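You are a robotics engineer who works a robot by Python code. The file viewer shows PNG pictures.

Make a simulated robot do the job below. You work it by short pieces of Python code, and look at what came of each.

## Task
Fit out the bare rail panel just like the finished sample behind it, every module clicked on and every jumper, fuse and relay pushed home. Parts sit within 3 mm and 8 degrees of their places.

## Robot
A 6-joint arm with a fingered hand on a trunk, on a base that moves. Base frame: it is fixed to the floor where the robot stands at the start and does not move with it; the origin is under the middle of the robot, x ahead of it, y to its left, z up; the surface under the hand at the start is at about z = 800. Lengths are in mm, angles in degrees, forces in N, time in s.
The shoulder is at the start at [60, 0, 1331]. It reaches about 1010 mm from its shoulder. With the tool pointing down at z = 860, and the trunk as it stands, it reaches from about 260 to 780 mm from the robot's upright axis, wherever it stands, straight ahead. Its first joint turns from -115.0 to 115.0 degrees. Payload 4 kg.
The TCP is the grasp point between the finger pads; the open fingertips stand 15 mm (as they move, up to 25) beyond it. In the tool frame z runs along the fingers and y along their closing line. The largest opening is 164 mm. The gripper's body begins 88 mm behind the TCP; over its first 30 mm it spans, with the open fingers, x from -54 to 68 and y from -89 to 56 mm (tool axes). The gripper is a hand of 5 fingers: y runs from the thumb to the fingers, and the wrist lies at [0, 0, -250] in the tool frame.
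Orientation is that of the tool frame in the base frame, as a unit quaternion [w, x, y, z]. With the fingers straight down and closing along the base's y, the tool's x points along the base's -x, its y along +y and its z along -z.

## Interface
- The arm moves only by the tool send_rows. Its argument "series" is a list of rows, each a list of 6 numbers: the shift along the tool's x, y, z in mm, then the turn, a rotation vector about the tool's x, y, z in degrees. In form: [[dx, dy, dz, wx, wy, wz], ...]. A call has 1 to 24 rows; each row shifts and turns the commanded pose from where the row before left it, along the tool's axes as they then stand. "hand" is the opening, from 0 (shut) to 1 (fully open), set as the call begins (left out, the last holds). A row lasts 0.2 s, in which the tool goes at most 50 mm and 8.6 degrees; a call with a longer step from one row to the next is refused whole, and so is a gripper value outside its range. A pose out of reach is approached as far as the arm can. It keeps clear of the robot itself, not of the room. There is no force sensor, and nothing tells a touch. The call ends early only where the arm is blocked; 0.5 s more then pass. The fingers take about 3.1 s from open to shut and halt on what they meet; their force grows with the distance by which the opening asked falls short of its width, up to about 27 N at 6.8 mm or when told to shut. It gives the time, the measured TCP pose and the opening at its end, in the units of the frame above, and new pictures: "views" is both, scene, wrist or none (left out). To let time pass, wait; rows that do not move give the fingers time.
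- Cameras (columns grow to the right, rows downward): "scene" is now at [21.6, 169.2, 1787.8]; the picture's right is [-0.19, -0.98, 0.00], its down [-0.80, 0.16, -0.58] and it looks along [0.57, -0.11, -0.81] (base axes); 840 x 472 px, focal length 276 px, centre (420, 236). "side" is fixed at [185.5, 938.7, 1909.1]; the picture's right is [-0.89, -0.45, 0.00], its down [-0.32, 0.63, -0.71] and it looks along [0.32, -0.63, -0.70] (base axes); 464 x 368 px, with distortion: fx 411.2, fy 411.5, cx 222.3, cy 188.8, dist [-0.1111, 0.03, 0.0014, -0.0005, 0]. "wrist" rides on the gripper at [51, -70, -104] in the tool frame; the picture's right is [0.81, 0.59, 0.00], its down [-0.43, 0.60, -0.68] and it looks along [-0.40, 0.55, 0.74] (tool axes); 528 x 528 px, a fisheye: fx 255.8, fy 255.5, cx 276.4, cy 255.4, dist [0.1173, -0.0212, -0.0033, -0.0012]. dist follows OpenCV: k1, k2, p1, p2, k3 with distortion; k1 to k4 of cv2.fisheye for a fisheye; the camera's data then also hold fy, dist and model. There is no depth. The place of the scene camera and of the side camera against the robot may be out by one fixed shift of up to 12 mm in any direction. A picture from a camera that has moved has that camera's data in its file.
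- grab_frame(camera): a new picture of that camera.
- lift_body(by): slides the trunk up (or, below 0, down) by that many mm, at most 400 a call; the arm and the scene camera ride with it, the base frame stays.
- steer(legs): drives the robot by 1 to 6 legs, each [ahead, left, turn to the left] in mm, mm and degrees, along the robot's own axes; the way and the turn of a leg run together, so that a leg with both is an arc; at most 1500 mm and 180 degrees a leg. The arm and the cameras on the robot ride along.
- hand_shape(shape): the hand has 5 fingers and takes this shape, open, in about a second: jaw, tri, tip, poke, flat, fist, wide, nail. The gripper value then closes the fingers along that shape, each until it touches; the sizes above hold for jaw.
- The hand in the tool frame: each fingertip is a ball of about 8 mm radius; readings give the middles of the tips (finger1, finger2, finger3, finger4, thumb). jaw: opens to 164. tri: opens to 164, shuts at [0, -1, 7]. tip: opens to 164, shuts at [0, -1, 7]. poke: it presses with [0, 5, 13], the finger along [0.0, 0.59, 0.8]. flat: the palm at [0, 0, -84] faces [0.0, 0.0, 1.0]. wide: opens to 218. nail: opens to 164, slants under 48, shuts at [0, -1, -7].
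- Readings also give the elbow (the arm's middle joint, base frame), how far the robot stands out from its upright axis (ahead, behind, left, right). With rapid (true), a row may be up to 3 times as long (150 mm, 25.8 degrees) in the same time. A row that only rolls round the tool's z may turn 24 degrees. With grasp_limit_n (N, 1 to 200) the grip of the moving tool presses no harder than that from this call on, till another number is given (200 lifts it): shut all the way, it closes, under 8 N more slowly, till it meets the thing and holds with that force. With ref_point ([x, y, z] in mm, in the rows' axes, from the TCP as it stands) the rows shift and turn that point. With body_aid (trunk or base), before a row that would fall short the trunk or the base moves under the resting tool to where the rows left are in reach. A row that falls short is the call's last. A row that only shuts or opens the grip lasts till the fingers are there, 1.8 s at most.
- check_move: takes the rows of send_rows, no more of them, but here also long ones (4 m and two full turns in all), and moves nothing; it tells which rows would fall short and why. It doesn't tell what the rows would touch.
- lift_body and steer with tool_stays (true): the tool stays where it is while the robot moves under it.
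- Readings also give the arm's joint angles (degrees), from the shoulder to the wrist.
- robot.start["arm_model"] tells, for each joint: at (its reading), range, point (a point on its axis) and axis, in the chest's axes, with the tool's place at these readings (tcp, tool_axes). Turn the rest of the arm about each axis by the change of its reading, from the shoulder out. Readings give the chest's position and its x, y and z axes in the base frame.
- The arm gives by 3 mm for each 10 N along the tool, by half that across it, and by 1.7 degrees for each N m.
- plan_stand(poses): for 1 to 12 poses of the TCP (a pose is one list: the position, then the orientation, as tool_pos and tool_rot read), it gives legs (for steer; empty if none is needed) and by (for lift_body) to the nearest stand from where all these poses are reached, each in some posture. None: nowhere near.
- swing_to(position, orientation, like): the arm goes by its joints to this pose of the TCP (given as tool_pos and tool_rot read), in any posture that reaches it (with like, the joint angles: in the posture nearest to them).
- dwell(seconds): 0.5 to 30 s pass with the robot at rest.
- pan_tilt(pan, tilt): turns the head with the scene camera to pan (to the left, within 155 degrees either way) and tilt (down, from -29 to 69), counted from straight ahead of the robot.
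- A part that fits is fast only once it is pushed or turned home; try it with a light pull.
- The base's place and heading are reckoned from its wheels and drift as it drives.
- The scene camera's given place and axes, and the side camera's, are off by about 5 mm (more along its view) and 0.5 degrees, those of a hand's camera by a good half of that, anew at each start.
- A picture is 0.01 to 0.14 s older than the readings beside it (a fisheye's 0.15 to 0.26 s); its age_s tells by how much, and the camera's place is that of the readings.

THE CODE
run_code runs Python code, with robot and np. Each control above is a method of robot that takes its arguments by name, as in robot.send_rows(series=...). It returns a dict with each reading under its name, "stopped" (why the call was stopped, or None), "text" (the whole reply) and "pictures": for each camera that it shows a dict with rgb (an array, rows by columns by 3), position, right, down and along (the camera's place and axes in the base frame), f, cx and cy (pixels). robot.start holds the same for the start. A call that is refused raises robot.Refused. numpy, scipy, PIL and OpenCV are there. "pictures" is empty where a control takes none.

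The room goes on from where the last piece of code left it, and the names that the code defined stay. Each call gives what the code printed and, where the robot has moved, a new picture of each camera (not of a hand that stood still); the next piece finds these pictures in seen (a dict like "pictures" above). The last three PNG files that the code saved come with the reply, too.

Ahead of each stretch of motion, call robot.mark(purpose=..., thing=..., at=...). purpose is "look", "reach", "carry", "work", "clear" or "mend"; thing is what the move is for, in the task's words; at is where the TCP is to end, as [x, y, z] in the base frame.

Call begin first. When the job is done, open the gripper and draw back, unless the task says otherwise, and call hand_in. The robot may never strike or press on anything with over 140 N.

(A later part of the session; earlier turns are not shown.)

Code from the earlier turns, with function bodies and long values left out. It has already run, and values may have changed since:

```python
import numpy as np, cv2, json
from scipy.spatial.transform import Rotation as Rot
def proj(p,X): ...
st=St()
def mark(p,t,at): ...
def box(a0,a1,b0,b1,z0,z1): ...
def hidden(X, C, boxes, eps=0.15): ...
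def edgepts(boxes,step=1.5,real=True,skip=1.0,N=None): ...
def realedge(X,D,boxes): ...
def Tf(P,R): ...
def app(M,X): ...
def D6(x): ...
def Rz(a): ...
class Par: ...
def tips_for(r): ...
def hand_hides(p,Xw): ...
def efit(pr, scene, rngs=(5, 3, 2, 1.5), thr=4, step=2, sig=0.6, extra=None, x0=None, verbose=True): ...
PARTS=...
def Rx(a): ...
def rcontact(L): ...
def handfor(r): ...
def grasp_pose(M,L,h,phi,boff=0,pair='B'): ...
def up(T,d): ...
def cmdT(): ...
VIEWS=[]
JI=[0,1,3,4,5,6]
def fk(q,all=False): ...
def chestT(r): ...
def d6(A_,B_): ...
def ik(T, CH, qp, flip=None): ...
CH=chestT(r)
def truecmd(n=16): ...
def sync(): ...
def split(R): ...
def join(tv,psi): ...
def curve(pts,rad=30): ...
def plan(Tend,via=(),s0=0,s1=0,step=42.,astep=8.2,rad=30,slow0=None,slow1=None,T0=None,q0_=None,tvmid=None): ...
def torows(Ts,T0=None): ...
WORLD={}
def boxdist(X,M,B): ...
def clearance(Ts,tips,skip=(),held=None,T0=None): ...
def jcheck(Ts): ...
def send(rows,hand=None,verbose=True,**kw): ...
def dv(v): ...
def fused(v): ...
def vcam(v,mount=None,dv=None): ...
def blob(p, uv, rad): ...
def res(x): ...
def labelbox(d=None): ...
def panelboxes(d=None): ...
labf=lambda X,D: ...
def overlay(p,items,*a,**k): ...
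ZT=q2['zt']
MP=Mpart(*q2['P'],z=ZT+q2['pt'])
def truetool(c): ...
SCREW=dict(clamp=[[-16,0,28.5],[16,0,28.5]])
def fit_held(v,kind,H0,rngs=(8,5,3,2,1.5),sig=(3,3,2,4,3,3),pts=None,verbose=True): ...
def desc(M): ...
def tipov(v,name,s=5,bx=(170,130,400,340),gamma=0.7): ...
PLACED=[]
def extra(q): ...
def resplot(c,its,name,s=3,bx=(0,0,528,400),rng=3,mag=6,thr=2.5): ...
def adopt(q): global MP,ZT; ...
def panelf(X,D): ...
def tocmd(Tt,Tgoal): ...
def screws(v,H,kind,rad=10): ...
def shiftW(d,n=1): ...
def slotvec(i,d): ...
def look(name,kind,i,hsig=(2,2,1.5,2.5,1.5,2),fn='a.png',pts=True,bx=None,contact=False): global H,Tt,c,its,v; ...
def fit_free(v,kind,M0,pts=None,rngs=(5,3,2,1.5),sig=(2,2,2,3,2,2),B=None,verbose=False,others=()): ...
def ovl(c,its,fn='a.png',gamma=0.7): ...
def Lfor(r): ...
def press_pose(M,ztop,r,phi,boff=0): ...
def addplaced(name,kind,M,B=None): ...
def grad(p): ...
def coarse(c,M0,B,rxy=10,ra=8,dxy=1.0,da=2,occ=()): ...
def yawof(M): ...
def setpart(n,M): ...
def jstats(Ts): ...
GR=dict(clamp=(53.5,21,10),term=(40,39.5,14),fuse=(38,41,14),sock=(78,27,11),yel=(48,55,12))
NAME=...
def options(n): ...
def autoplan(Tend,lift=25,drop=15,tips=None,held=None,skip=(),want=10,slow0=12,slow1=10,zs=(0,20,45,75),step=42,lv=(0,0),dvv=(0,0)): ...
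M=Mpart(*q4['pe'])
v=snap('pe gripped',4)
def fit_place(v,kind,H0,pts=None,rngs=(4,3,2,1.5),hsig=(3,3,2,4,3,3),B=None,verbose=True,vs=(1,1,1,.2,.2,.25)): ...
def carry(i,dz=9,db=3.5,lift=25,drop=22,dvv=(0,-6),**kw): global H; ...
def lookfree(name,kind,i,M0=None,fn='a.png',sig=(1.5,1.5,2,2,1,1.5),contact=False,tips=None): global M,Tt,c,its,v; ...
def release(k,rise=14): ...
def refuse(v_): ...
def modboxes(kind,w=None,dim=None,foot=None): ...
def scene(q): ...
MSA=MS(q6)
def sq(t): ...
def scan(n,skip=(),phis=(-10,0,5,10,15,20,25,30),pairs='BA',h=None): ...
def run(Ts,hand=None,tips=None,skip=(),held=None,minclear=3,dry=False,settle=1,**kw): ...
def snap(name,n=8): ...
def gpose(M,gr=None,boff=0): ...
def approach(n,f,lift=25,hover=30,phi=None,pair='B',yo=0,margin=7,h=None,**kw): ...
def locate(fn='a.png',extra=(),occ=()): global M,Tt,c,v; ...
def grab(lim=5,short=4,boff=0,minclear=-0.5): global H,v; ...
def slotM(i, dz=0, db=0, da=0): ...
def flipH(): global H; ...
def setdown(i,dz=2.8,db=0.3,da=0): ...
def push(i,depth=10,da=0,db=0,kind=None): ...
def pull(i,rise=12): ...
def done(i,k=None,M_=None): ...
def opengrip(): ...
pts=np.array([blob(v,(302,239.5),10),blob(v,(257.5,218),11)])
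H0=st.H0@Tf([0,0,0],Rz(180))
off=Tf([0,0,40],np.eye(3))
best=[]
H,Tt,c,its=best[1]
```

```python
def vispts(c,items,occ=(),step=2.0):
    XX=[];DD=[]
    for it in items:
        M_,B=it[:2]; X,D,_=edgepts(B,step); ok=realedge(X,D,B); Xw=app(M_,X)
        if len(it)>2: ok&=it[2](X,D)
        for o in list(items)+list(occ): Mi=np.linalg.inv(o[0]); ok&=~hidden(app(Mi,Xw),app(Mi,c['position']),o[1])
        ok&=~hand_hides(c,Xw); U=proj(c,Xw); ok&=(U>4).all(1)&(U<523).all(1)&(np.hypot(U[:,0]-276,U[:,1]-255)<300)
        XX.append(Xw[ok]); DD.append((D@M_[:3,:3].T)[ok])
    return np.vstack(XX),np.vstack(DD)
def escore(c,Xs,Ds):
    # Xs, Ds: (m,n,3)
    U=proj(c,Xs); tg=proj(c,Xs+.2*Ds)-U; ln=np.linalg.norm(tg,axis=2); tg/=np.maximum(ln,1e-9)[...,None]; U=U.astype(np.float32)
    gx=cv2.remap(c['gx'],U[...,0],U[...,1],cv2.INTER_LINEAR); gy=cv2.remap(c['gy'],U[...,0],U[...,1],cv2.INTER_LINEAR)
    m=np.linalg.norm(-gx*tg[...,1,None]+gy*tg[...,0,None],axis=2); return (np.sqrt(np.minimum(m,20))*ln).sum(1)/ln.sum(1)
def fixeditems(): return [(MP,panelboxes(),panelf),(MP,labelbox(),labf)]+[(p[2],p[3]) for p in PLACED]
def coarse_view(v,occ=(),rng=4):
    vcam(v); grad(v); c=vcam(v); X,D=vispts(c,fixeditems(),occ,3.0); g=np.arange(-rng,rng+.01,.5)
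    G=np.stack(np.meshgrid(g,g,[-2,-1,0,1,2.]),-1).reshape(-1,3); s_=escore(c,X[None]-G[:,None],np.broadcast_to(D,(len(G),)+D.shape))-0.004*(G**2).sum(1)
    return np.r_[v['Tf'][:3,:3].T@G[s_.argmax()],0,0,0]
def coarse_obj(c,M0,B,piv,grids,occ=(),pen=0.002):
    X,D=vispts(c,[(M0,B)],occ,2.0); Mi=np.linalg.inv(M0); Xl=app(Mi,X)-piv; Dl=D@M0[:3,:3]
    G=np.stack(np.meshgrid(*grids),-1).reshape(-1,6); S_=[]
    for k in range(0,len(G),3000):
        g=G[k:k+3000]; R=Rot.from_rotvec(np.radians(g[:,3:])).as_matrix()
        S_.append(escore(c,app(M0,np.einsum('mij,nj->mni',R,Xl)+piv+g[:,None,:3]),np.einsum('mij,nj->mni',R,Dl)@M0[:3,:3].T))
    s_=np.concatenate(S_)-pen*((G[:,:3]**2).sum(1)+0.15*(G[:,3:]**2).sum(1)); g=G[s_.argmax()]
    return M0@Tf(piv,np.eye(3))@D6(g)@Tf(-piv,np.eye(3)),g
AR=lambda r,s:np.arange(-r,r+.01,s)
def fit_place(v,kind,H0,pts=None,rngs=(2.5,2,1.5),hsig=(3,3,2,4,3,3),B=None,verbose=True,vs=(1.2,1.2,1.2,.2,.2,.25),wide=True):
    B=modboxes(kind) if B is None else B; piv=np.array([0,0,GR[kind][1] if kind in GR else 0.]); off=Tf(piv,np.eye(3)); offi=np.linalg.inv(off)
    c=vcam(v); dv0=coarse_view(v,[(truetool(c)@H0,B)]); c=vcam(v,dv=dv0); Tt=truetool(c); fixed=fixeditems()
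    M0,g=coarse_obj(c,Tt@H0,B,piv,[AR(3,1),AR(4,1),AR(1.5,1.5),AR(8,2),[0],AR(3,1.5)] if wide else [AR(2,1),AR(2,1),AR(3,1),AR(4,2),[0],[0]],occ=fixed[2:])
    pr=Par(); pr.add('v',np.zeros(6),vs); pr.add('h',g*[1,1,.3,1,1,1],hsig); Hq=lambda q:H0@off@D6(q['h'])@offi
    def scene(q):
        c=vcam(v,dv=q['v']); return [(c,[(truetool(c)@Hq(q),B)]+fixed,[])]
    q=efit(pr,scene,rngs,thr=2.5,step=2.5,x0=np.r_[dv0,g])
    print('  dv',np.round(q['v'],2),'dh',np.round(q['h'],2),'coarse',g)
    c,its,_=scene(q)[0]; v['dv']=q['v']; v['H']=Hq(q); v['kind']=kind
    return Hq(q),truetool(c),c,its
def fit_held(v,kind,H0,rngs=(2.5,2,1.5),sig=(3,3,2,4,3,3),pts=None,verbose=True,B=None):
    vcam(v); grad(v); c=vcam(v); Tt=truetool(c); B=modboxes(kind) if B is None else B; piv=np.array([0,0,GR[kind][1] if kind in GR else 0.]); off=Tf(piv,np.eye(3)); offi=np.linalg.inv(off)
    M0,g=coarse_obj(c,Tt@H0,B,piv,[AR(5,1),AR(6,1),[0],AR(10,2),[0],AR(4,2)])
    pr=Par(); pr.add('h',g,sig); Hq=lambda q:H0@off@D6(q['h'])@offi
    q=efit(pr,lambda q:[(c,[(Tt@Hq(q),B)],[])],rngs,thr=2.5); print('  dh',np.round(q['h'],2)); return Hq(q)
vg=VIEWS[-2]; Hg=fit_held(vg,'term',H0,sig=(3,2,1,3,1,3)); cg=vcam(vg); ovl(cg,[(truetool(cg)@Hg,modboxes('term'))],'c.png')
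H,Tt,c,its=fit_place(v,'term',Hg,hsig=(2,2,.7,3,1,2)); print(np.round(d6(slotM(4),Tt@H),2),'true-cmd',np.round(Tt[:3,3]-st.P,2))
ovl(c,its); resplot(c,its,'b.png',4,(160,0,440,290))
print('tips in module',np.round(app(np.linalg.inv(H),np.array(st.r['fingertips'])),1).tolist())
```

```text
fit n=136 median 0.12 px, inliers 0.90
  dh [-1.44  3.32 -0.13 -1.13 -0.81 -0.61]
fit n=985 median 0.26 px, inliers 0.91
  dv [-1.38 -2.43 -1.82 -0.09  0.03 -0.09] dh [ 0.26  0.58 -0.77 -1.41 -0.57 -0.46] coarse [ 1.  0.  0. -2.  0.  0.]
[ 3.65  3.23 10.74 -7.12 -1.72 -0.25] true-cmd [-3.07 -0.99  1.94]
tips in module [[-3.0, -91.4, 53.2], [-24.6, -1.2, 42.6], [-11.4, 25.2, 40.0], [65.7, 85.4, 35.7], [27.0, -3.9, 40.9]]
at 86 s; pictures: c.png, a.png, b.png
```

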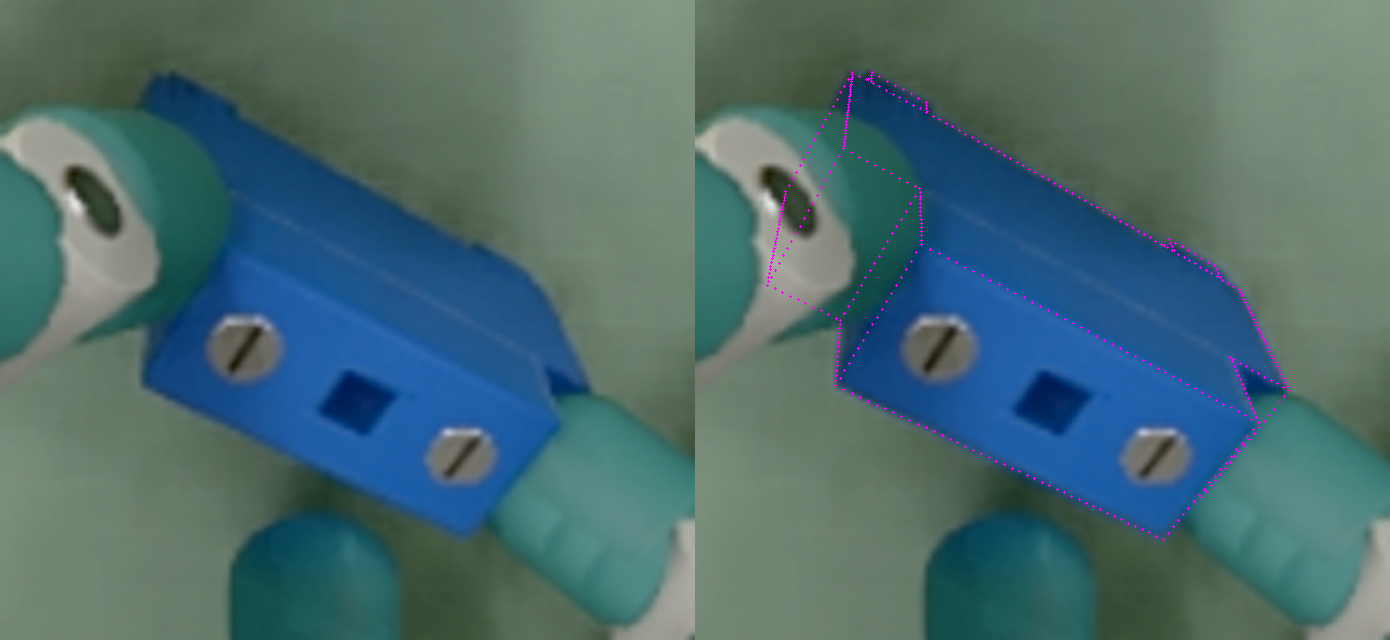

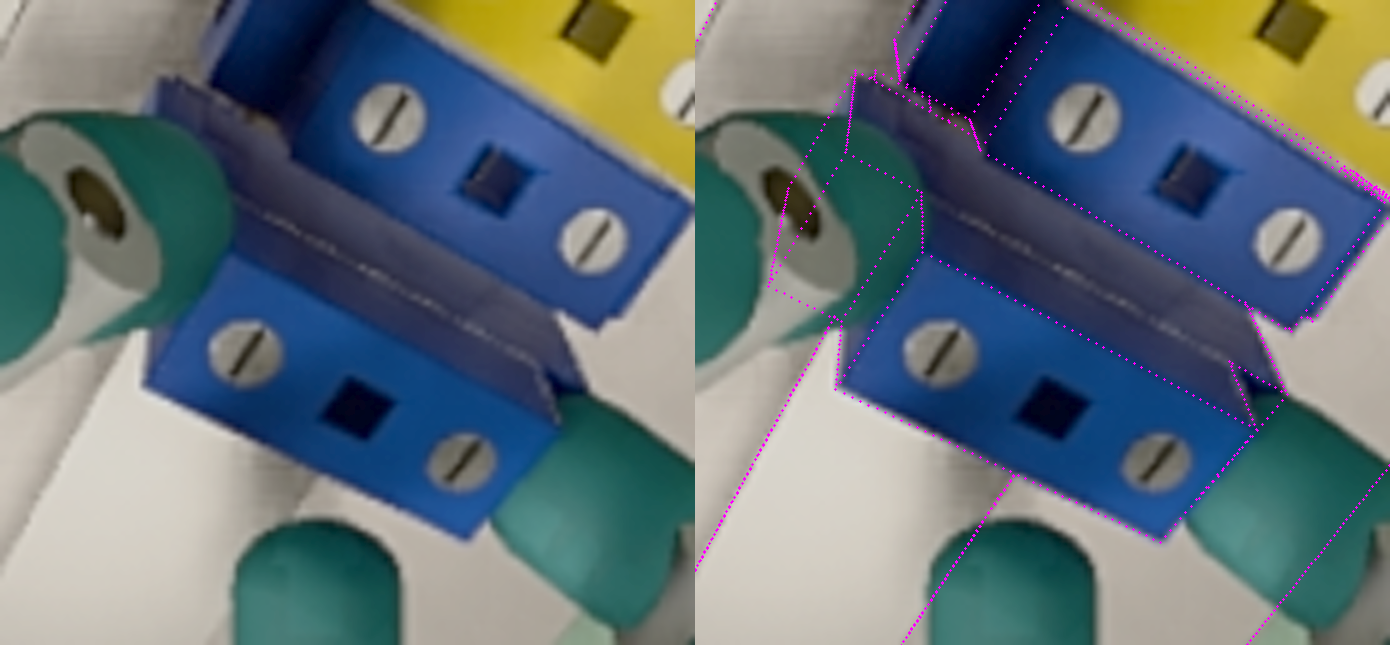

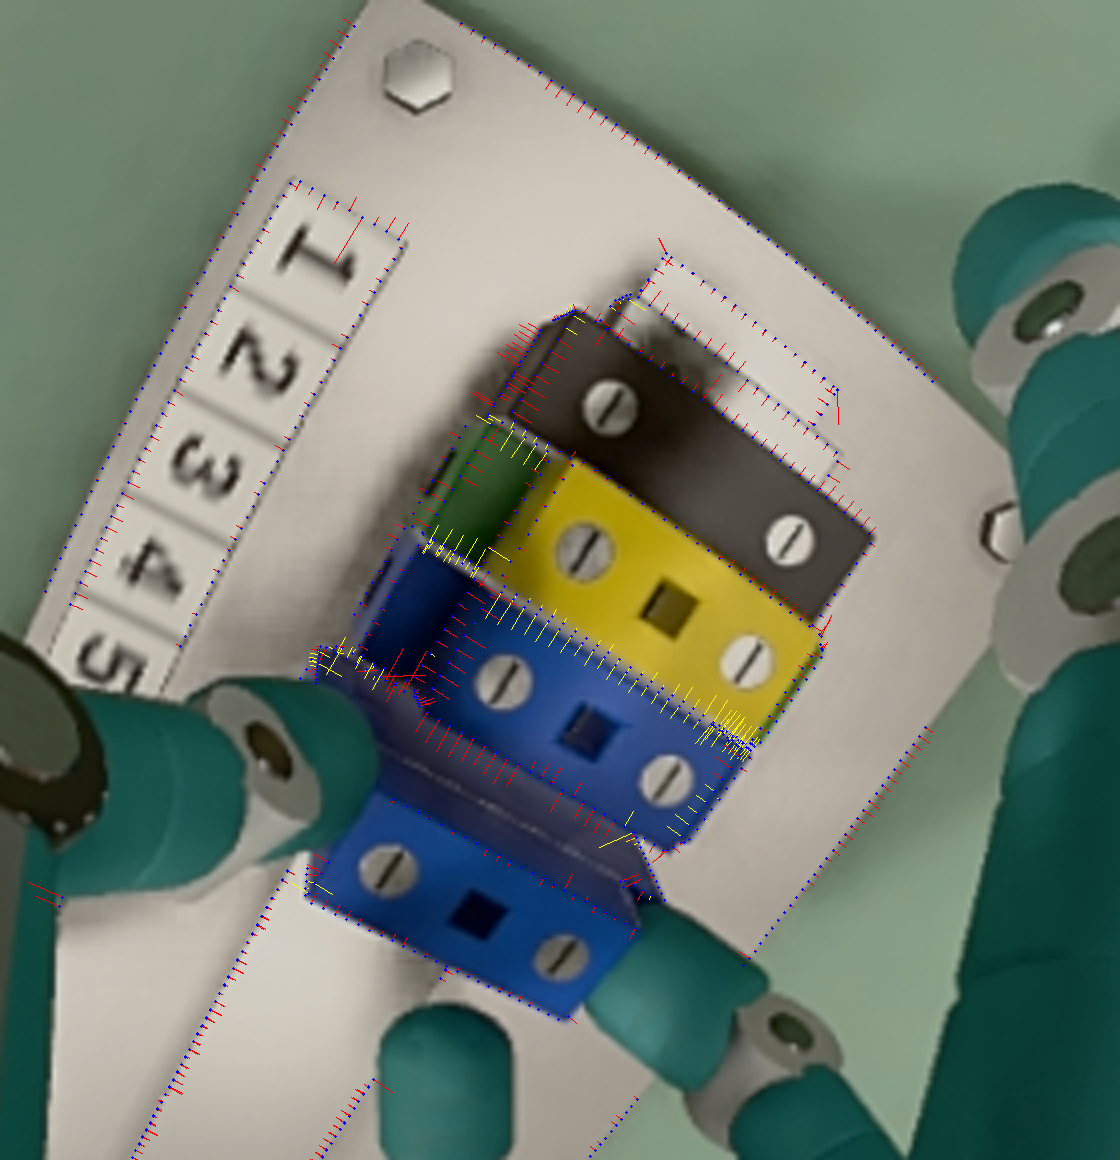

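```python
def look(name,kind,i,hsig=(2,2,1.5,2.5,1.5,2),fn='a.png',pts=False,bx=None,contact=False,wide=True,B=None):
    global H,Tt,c,its,v
    v=snap(name); v['contact']=contact
    H,Tt,c,its=fit_place(v,kind,H,hsig=hsig,wide=wide,B=B)
    print('module vs slot',np.round(d6(slotM(i),Tt@H),2),' tool true-cmd',np.round(Tt[:3,3]-st.P,2),'reading-cmd',np.round(v['Tt'][:3,3]-st.P,1)); print('tips in module',np.round(app(np.linalg.inv(H),np.array(st.r['fingertips'])),1).tolist())
    ovl(c,its,fn)
Hi=np.linalg.inv(H)
Ts=[tocmd(Tt,slotM(4,dz=z,db=b)@Tf([0,0,0],Rx(ro_))@Hi) for z,b,ro_ in((9.5,3,-3.5),(8,2.2,0),(6.5,1.2,0))]
run(Ts,minclear=-1,held=(H,modboxes('term')))
look('b2 low','term',4,hsig=(1.5,1.5,.7,2,1,1.5))
```

```text
3 rows; jmargin [62, 52, 3, 115, 69, 97] maxstep [2, 1, 3, 11, 6, 10] min|q6| 7 end [47, 34, 144, 49, 7, -75] | clear [(-2.3, 'b1', 'th', '9/9'), (0.1, 'panel', 'held', '9/9'), (14.4, 'table', 'held', '9/9')]
Traceback (most recent call last):
  File "code64", line 10, in <module>
    run(Ts,minclear=-1,held=(H,modboxes('term')))
    ~~~^^^^^^^^^^^^^^^^^^^^^^^^^^^^^^^^^^^^^^^^^^
  File "code56", line 8, in run
    if not t.startswith('every row') or cl[0][0]<minclear or jc=='UNREACHABLE': raise RuntimeError('check failed, not moved')
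                                                                                ^^^^^^^^^^^^^^^^^^^^^^^^^^^^^^^^^^^^^^^^^^^^^
RuntimeError: check failed, not moved
at 86 s; pictures: scene, wrist, side
```

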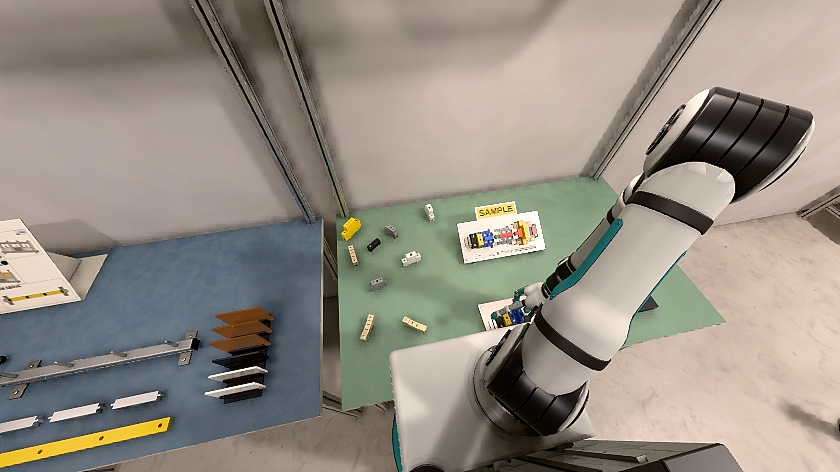

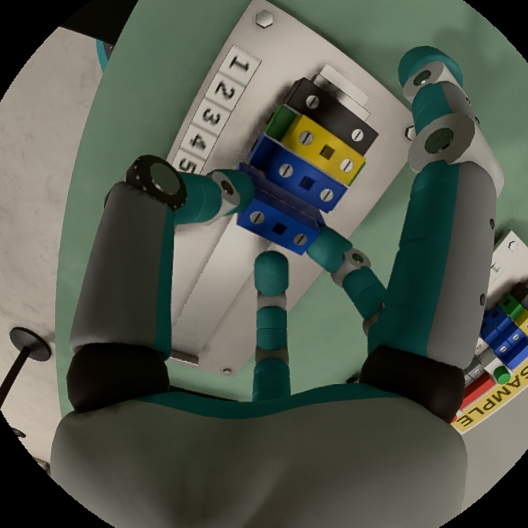

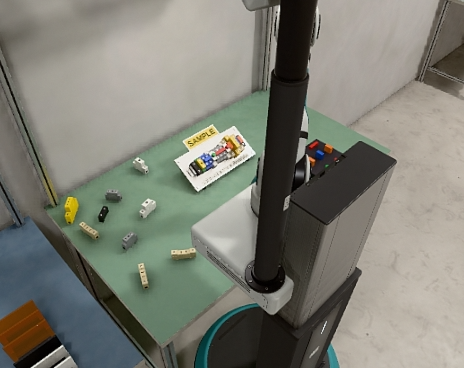

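```python
import inspect
Hi=np.linalg.inv(H)
Ts=[tocmd(Tt,slotM(4,dz=dz,db=db)@Tf([0,0,0],Rx(ro))@Hi) for dz,db,ro in((9.5,3,-3.5),(8,2.4,0),(6.5,1.6,0))]
r=run(Ts,minclear=-4,held=(H,modboxes('term')))
look('b2 over',"term",4,hsig=(1,1,.7,2,1,1.5))
```

```text
3 rows; jmargin [62, 52, 3, 115, 69, 97] maxstep [2, 1, 3, 11, 6, 10] min|q6| 7 end [47, 34, 144, 49, 7, -75] | clear [(-1.9, 'b1', 'th', '9/9'), (0.1, 'panel', 'held', '9/9'), (14.4, 'table', 'held', '9/9')]
t 87.0 cmd [474.  167.5 861.8] err [-0.6 -0.8  1.1] rot [ 0.05  0.14 -0.33] grip 41.8 chest z 1241.5
fit n=975 median 0.26 px, inliers 0.91
  dv [-0.79 -1.21 -1.8  -0.11 -0.02 -0.17] dh [ 0.05 -0.57  0.2  -1.12  0.28  0.62] coarse [ 0.  -1.   1.5  0.   0.   1.5]
module vs slot [-1.2   0.19  7.33 -1.13  0.34  0.41]  tool true-cmd [-2.09 -0.94  2.56] reading-cmd [-0.6 -0.8  1.1]
tips in module [[-4.0, -91.0, 51.2], [-24.8, -1.9, 42.5], [-11.2, 25.9, 40.3], [66.6, 85.3, 37.5], [26.9, -3.6, 40.8]]
at 87 s; pictures: scene, wrist, side, a.png
```

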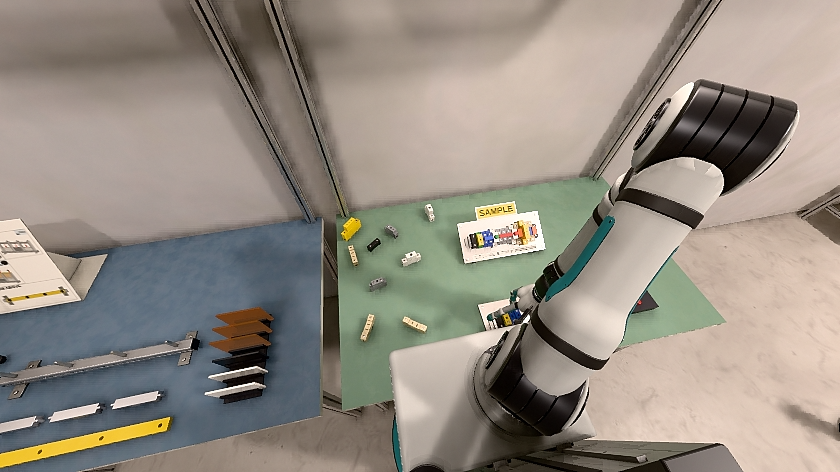

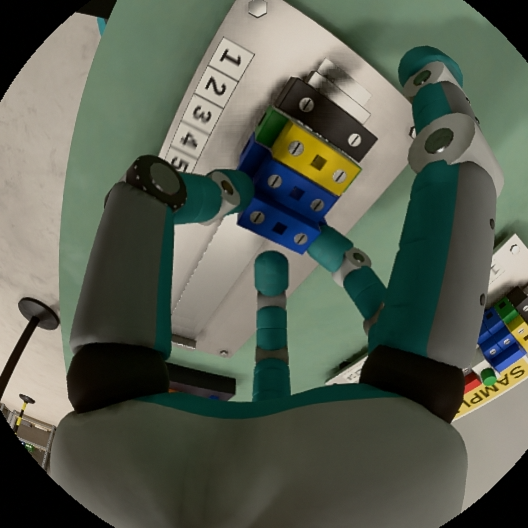

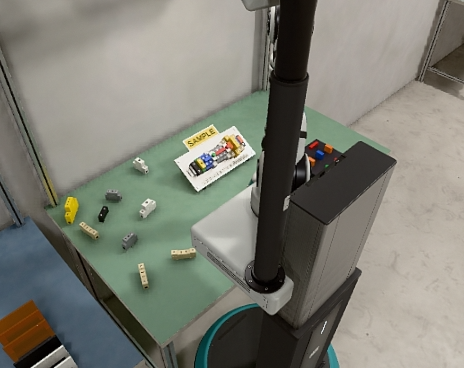

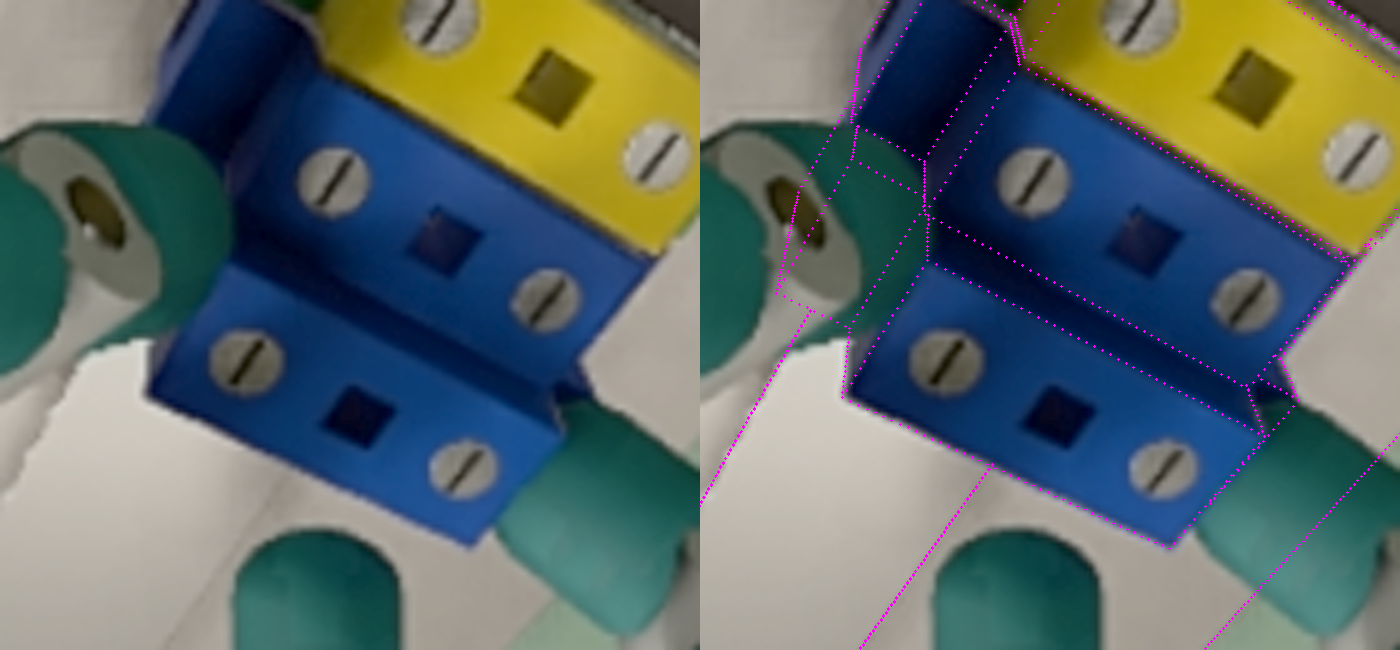

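```python
def setdown(i,dz=2.8,db=0.3,da=0,minclear=-5):
    Hi=np.linalg.inv(H); cur=d6(slotM(i),Tt@H); z1=max(7.0,cur[2]-2)
    seq=[(z1,db+1.0),(6.0,db+0.2),(4.2,db),(dz,db)]
    if cur[2]<7.8: seq=[(6.0,db+0.4),(4.2,db+0.1),(dz,db)]
    Ts=[tocmd(Tt,slotM(i,dz=z,db=b,da=da)@Hi) for z,b in seq]
    return run(Ts,minclear=minclear,held=(H,modboxes(PARTS[st.obj][0])))
r=setdown(4,db=0.8)
look('b2 set',"term",4,hsig=(1,1,1,2,1,1.5))
```

```text
3 rows; jmargin [65, 52, 2, 107, 76, 90] maxstep [1, 1, 0, 7, 2, 6] min|q6| 5 end [46, 35, 145, 57, 5, -82] | clear [(-1.7, 'b1', 'th', '1/9'), (0.3, 'panel', 'held', '9/9'), (10.1, 'table', 'held', '9/9')]
t 87.9 cmd [473.  167.8 857.4] err [-1.3 -0.7  1.8] rot [-0.2   0.07  0.02] grip 42.1 chest z 1241.6
fit n=973 median 0.23 px, inliers 0.93
  dv [-0.38 -1.91 -1.86 -0.09  0.02 -0.25] dh [-0.25  0.27  0.53 -1.14  0.39 -0.45] coarse [ 0.   0.   0.  -4.   0.  -1.5]
module vs slot [ 0.26 -0.33  3.91 -0.92  0.34 -0.  ]  tool true-cmd [-2.78 -0.17  3.15] reading-cmd [-1.3 -0.7  1.8]
tips in module [[-3.1, -91.5, 48.8], [-24.6, -2.4, 42.6], [-11.2, 25.5, 40.2], [66.2, 85.6, 39.1], [27.5, -4.0, 41.9]]
at 88 s; pictures: scene, wrist, side, a.png
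```

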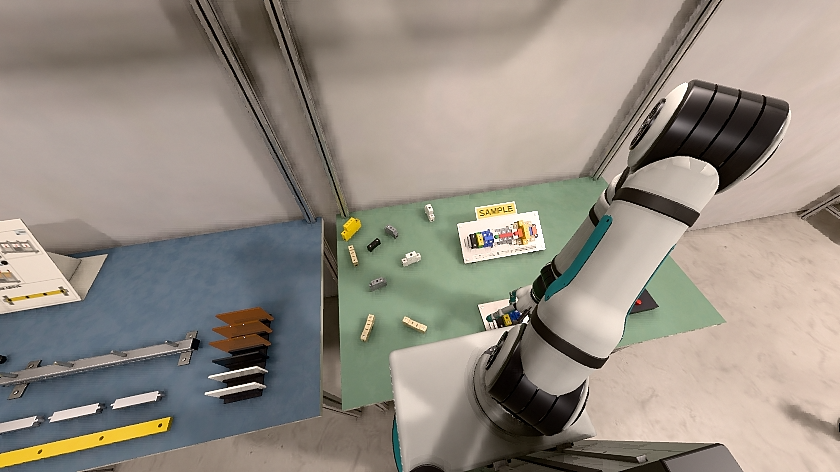

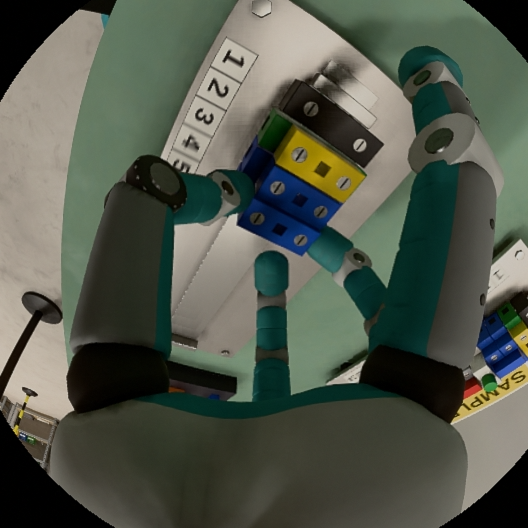

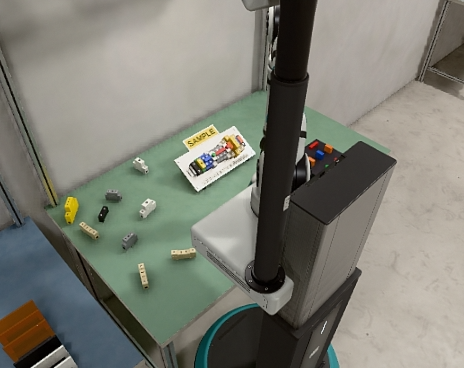

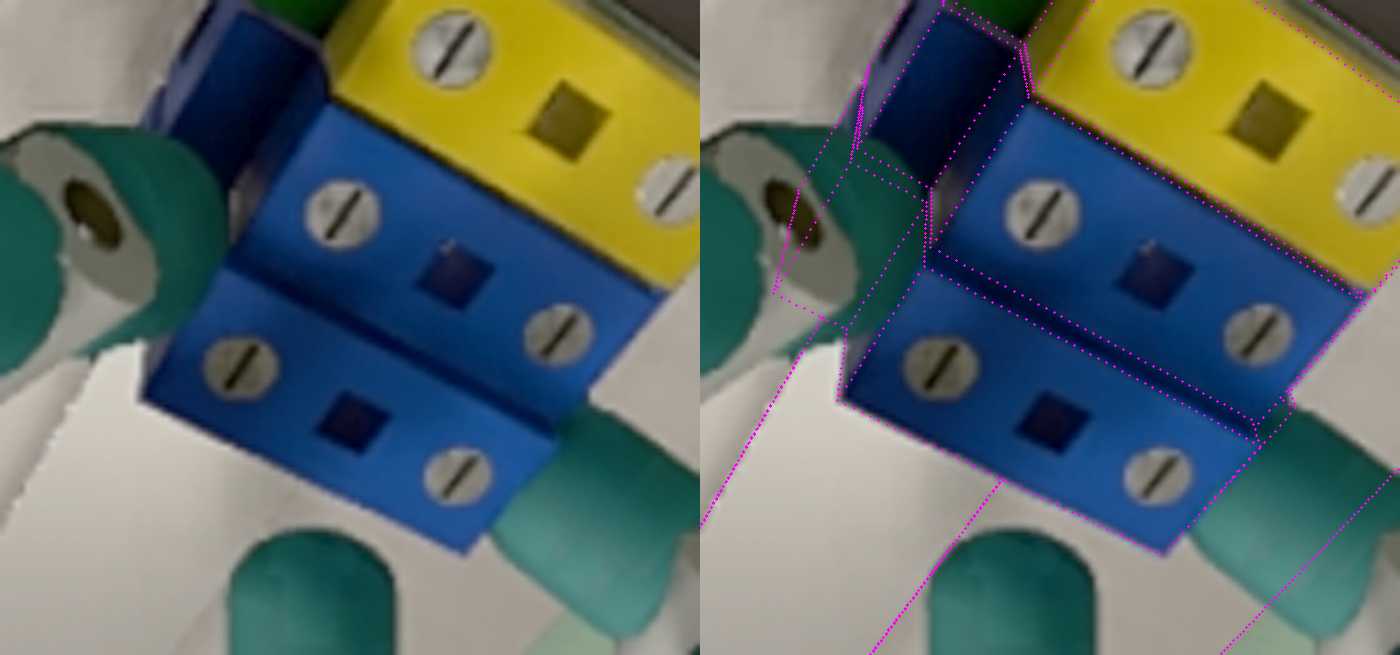

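```python
run(shiftW(slotvec(4,[0,0.6,-11.5]),4),dry=True); print(st.r['joint angles'])
for T in shiftW(slotvec(4,[0,0.6,-11.5]),4): print(np.round(ik(T,CH,np.array(st.r['joint angles'])),1))
```

```text
4 rows; jmargin [65, 53, 3, 89, 76, 72] maxstep [0, 1, 0, 11, 0, 10] min|q6| 4 end [47, 37, 144, 75, 4, -100] | clear [(-3.1, 'b1', 'th', '12/12'), (14.6, 'pe', 'th', '12/12'), (16.1, 'panel', 'f3', '12/12')]
[46.6, 34.1, 0.0, 144.8, 50.1, 5.1, -75.4]
[ 46.5  35.5   0.  144.4  60.8   4.7 -85.8]
[ 46.5  36.1   0.  144.1  65.1   4.5 -90.2]
[ 46.5  36.7   0.  143.9  69.7   4.4 -94.9]
[ 46.5  37.3   0.  143.6  74.5   4.2 -99.7]
at 88 s; pictures: scene, wrist, side
```

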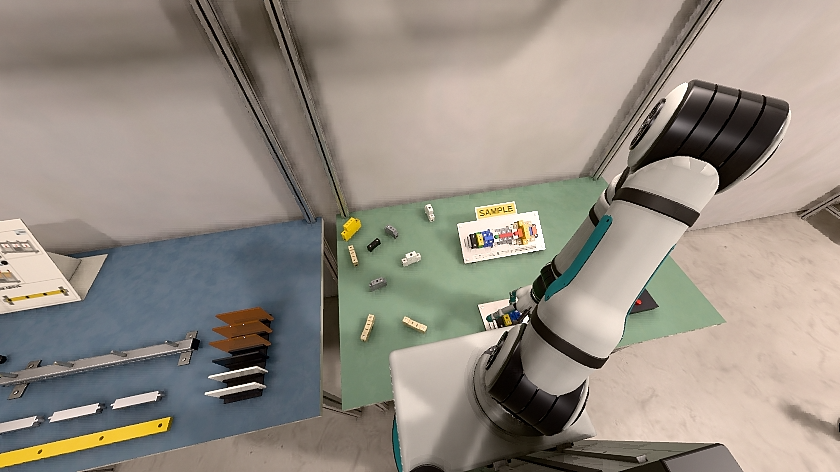

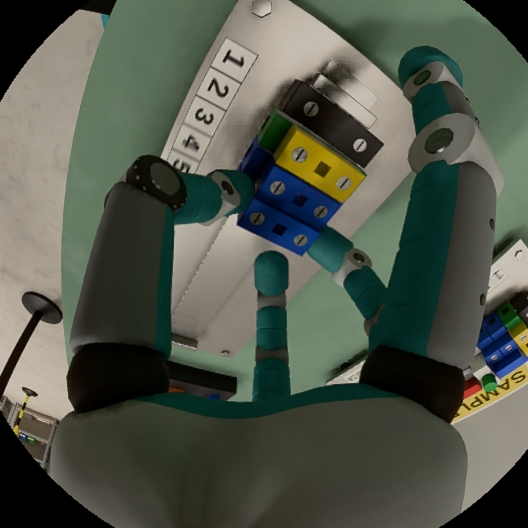

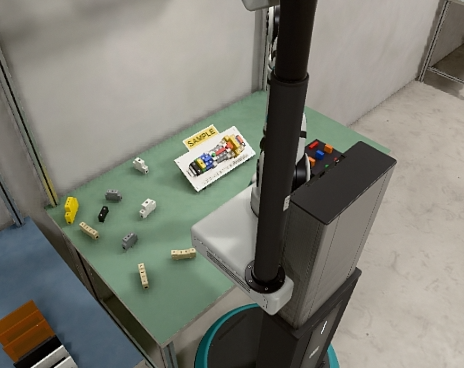

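```python
push(4,11.5,db=0.6)
```

```text
5 rows; jmargin [65, 53, 3, 89, 76, 72] maxstep [0, 1, 0, 10, 0, 10] min|q6| 4 end [47, 37, 144, 75, 4, -100] | clear [(-3.1, 'b1', 'th', '15/15'), (14.6, 'pe', 'th', '15/15'), (16.1, 'panel', 'f3', '15/15')]
t 89.4 cmd [473.  167.2 845.9] err [-3.7  0.3  7.7] rot [-0.04 -0.42 -0.1 ] grip 45.2 chest z 1241.7
[[92.7, -30.0, 3.2], [15.6, 25.5, 4.7], [-14.0, 19.4, 5.5], [-97.7, -31.3, 1.7], [-0.2, -24.9, 3.1]]
fit n=943 median 0.22 px, inliers 0.92
  dv [ 0.15 -1.04 -0.59  0.02 -0.14 -0.46] dh [-2.38  0.98  2.27  1.26 -0.62 -0.09] coarse [-2.   1.   1.5  0.   0.  -1.5]
module vs slot [-0.04  0.32  0.32  0.33  0.1  -0.03]  tool true-cmd [-4.68  1.68  8.77] reading-cmd [-3.7  0.3  7.7]
tips in module [[-0.5, -92.3, 48.6], [-25.0, -0.8, 40.7], [-8.9, 24.5, 37.5], [68.4, 84.6, 34.2], [27.7, -4.0, 41.0]]
at 89 s; pictures: scene, wrist, side, b.png
```

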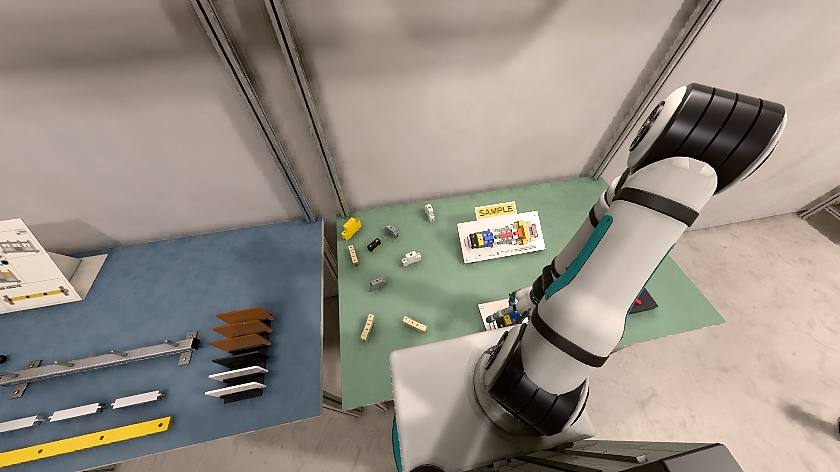

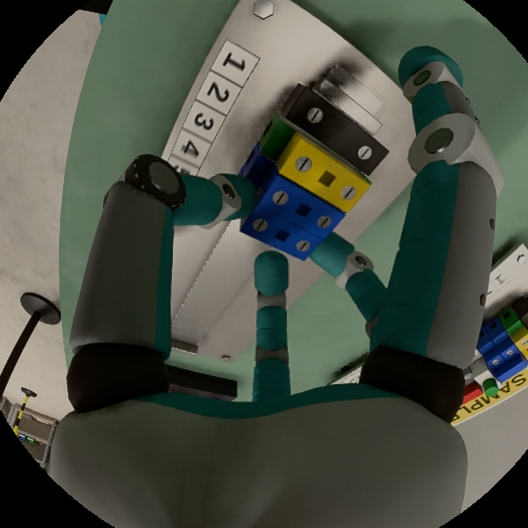

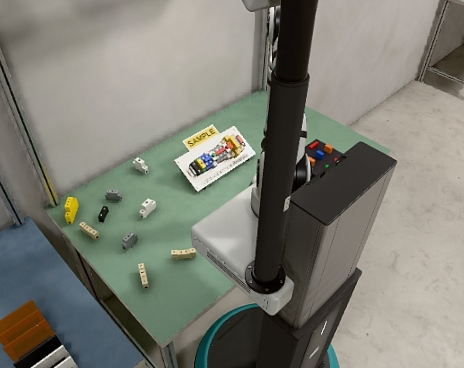

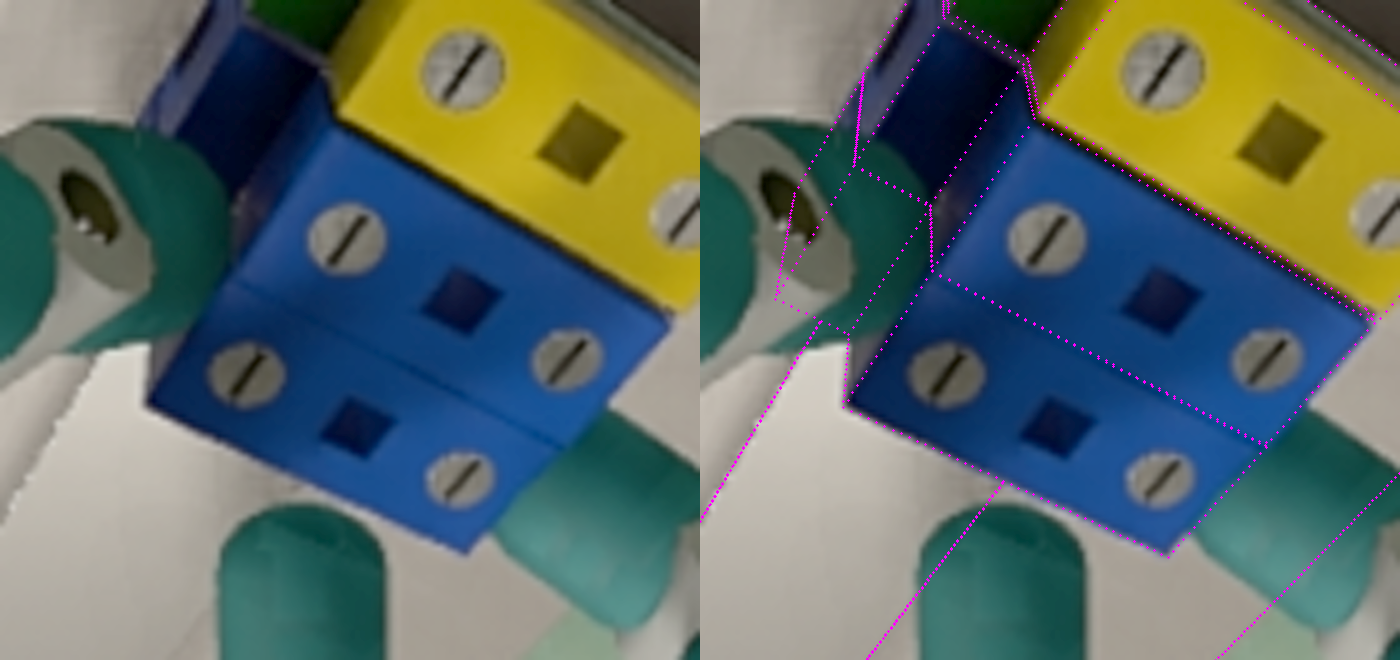

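```python
pull(4,12.5)
```

```text
3 rows; jmargin [65, 53, 2, 98, 76, 81] maxstep [1, 1, 1, 6, 0, 6] min|q6| 4 end [47, 35, 145, 55, 5, -80] | clear [(-1.4, 'b1', 'th', '1/9'), (16.0, 'pe', 'th', '1/9'), (17.8, 'panel', 'f3', '1/9')]
t 90.7 cmd [473.  167.2 858.4] err [-0.8 -0.4 -0. ] rot [-0.2  -0.09 -0.19] grip 39.3 chest z 1241.5
module vs slot [0.1  0.96 0.37 1.17 0.43 0.45] true-cmd [-2.64 -0.14  0.21] dv [-0.33 -1.61 -0.44 -0.1   0.11 -0.16]
tips in slot [[-3.3, -90.4, 52.4], [-25.8, -0.8, 42.5], [-9.9, 25.2, 42.9], [66.9, 86.1, 39.0], [27.0, -3.6, 42.5]]
at 91 s; pictures: scene, wrist, side, a.png
```

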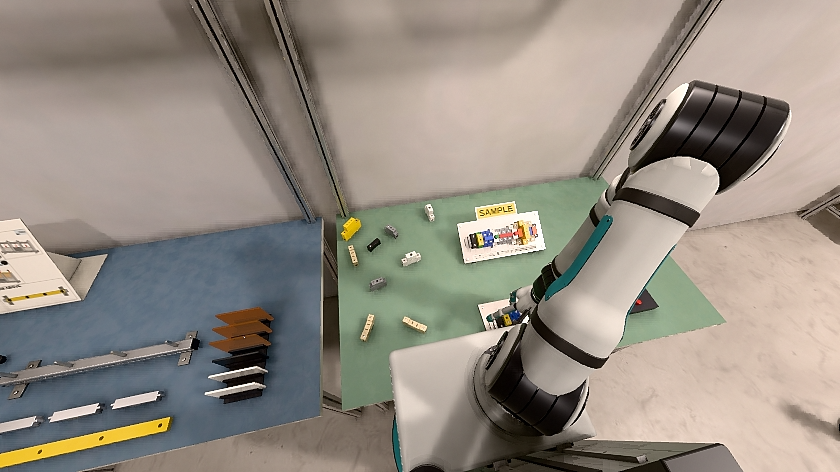

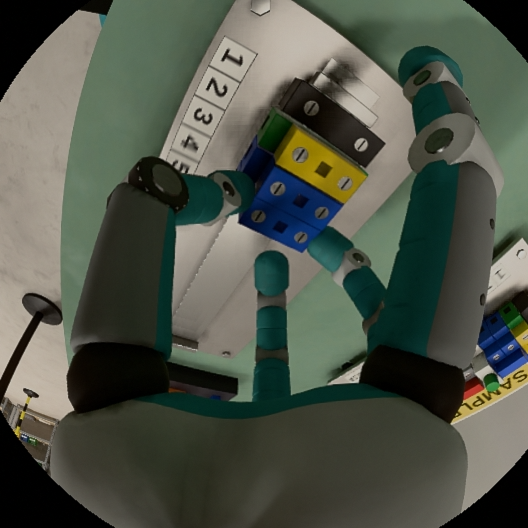

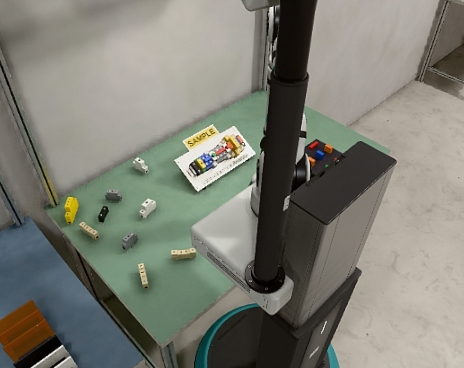

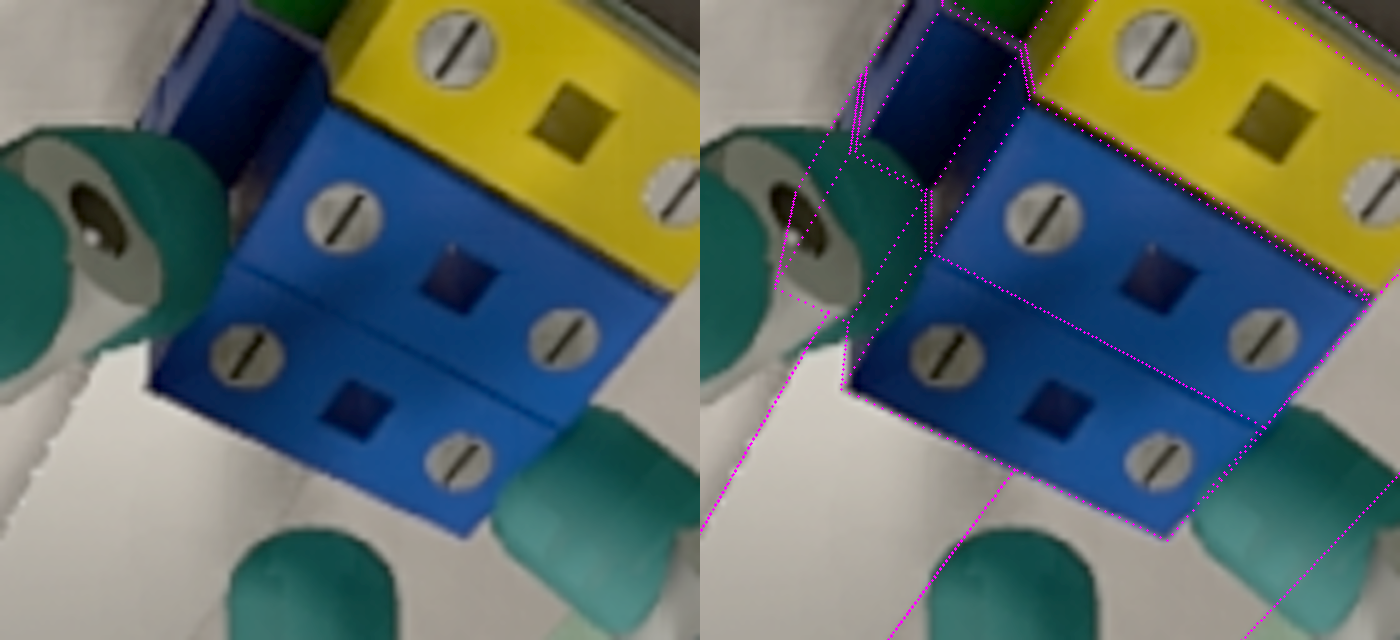

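```python
done(4); PLACED[-1][2]=slotM(4,db=0.35); WORLD['b2']=(PLACED[-1][2],PLACED[-1][3])
r=opengrip()
print(PARTS)
for n in ('w1','w2'): options(n)
# placing posture check at slot 5
for pair in 'BA':
  for phi in (10,14,18):
    Mq=slotM(5) if pair=='B' else slotM(5)@Tf([0,0,0],Rz(180))
    Tg=grasp_pose(Mq,36.4,40.3,phi if pair=='B' else -phi,pair=pair); 
    print(pair,phi,[np.round(ik(up(Tg,d),CH,None,0)[JI]).astype(int).tolist() for d in (30,8,-8)],clearance([Tg],sq(tips_for(rcontact(36.4)-1)))[:2])
```

```text
placed b2 [0.1  0.96 0.37 1.17 0.43 0.45]
{'k1': ('clamp', 591, 301, 68.5), 'k2': ('clamp', np.float64(857.4315993937619), np.float64(584.6657909055345), np.float64(-52.44071158916128)), 'pe': ('term', np.float64(670.0640764478462), np.float64(466.14017584521247), np.float64(139.01619371079624)), 'b1': ('term', np.float64(825.9056141218787), np.float64(312.7876232567562), np.float64(-59.12145778451516)), 'b2': ('term', np.float64(945.0034204919609), np.float64(261.83682516113316), np.float64(80.85210029209489)), 'w1': ('fuse', np.float64(761.8558683477154), np.float64(457.26875096817207), np.float64(-77.38555069267305)), 'w2': ('fuse', np.float64(966.7673195051416), np.float64(340.76433495481643), np.float64(8.075187843521798)), 'g1': ('term', np.float64(686.4969836375759), np.float64(589.0502175997754), np.float64(-78.67695315522741)), 'g2': ('term', np.float64(903.8005474792228), np.float64(510.5692545116607), np.float64(39.93757414811938)), 'g3': ('term', np.float64(399.5), np.float64(383.5), np.float64(-53.0)), 's1': ('sock', 537, 630, -27), 's2': ('sock', np.float64(523.5), np.float64(493.0), np.float64(59.00000000000001)), 's3': ('sock', 815, 660, 13), 'y': ('yel', np.float64(941.3876414717115), np.float64(664.6423018528775), np.float64(-43.30598655529289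))}
w1 0 [-13, 56, 91, 0, 47, 72] [(12.8, 'k2', 'f1', '7/7'), (23.5, 'table', 'f2', '7/7')] [(13.7, 'table', 'f1', '1/1')]
w1 180 [-13, 45, 119, 2, 2, -111] [(23.5, 'table', 'f2', '7/7'), (42.4, 'g2', 'f4', '7/7')] [(13.7, 'table', 'f1', '1/1')]
w2 0 [-5, 72, 58, -18, 51, -9] [(11.3, 'wall', 'f3', '1/7'), (23.5, 'table', 'f2', '7/7')] [(11.3, 'wall', 'f3', '1/1')]
w2 180 [6, 76, 49, 16, 59, 139] [(-25.0, 'wall', 'cam', '1/7'), (23.5, 'table', 'f2', '7/7')] [(-25.0, 'wall', 'cam', '1/1')]
B 10 [[51, 31, 140, 21, 18, 90], [51, 35, 139, 25, 15, 86], [51, 39, 138, 29, 13, 82]] [(2.6, 'b2', 'f3', '1/1'), (19.4, 'b1', 'f3', '1/1')]
B 14 [[53, 33, 138, 22, 23, 87], [53, 37, 136, 25, 20, 84], [53, 40, 135, 28, 18, 81]] [(2.6, 'b2', 'f3', '1/1'), (17.0, 'panel', 'f1', '1/1')]
B 18 [[55, 34, 135, 23, 27, 85], [55, 38, 134, 25, 25, 83], [55, 41, 133, 27, 23, 81]] [(2.6, 'b2', 'f3', '1/1'), (11.1, 'panel', 'f1', '1/1')]
A 10 [[51, 31, 140, 21, 18, -54], [51, 35, 139, 25, 15, -58], [51, 39, 138, 29, 13, -62]] [(2.6, 'b2', 'f2', '1/1'), (19.4, 'b1', 'f2', '1/1')]
A 14 [[53, 33, 138, 22, 23, -57], [53, 37, 136, 25, 20, -60], [53, 40, 135, 28, 18, -63]] [(2.6, 'b2', 'f2', '1/1'), (17.0, 'panel', 'f4', '1/1')]
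A 18 [[55, 34, 135, 23, 27, -59], [55, 38, 134, 25, 25, -61], [55, 41, 133, 27, 23, -63]] [(2.6, 'b2', 'f2', '1/1'), (11.1, 'panel', 'f4', '1/1')]
at 92 s; pictures: scene, wrist, side
```

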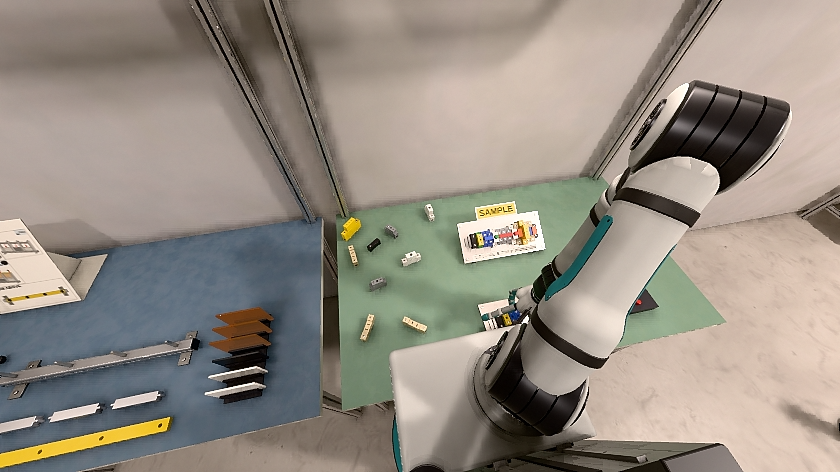

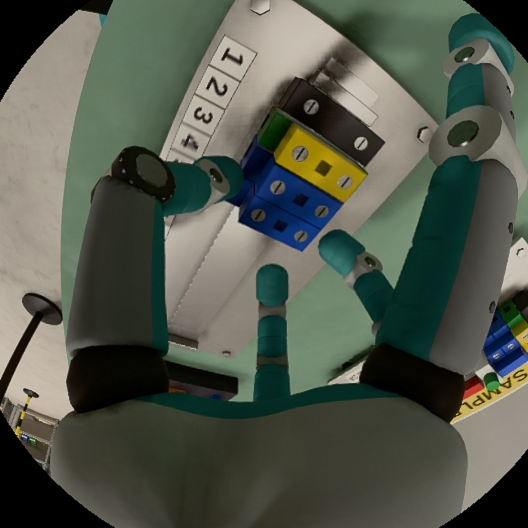

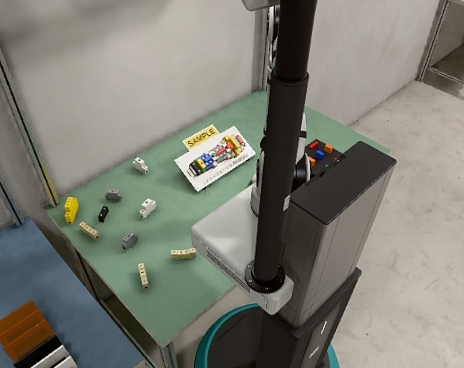

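```python
scan('w2',phis=(10,14,18))
```

```text
w2 B 0 10 [-4, 71, 58, -13, 51, -14] (11.6, 'wall', 'f3') (14.7, 'wall', 'f3')
w2 B 0 14 [-5, 72, 58, -18, 51, -9] (12.1, 'wall', 'f3') (14.2, 'table', 'f1')
w2 B 0 18 [-7, 72, 58, -23, 52, -5] (12.6, 'wall', 'f3') (8.3, 'table', 'f1')
w2 A 0 10 [5, 75, 51, 12, 57, -2] (12.7, 'wall', 'f2') (15.6, 'wall', 'f2')
w2 A 0 14 [6, 76, 49, 16, 59, -5] (12.2, 'wall', 'f2') (14.2, 'table', 'f4')
w2 A 0 18 [8, 78, 46, 20, 62, -8] (11.7, 'wall', 'f2') (8.3, 'table', 'f4')
w2 A 180 10 [-4, 71, 58, -13, 51, -158] (-1.7, 'wall', 'cam') (-1.7, 'wall', 'cam')
w2 A 180 14 [-5, 72, 58, -18, 51, -153] (-0.4, 'wall', 'cam') (-0.4, 'wall', 'cam')
w2 A 180 18 [-7, 72, 58, -23, 52, -149] (0.9, 'wall', 'cam') (0.9, 'wall', 'cam')
at 92 s; pictures: none, as the robot has not moved
```

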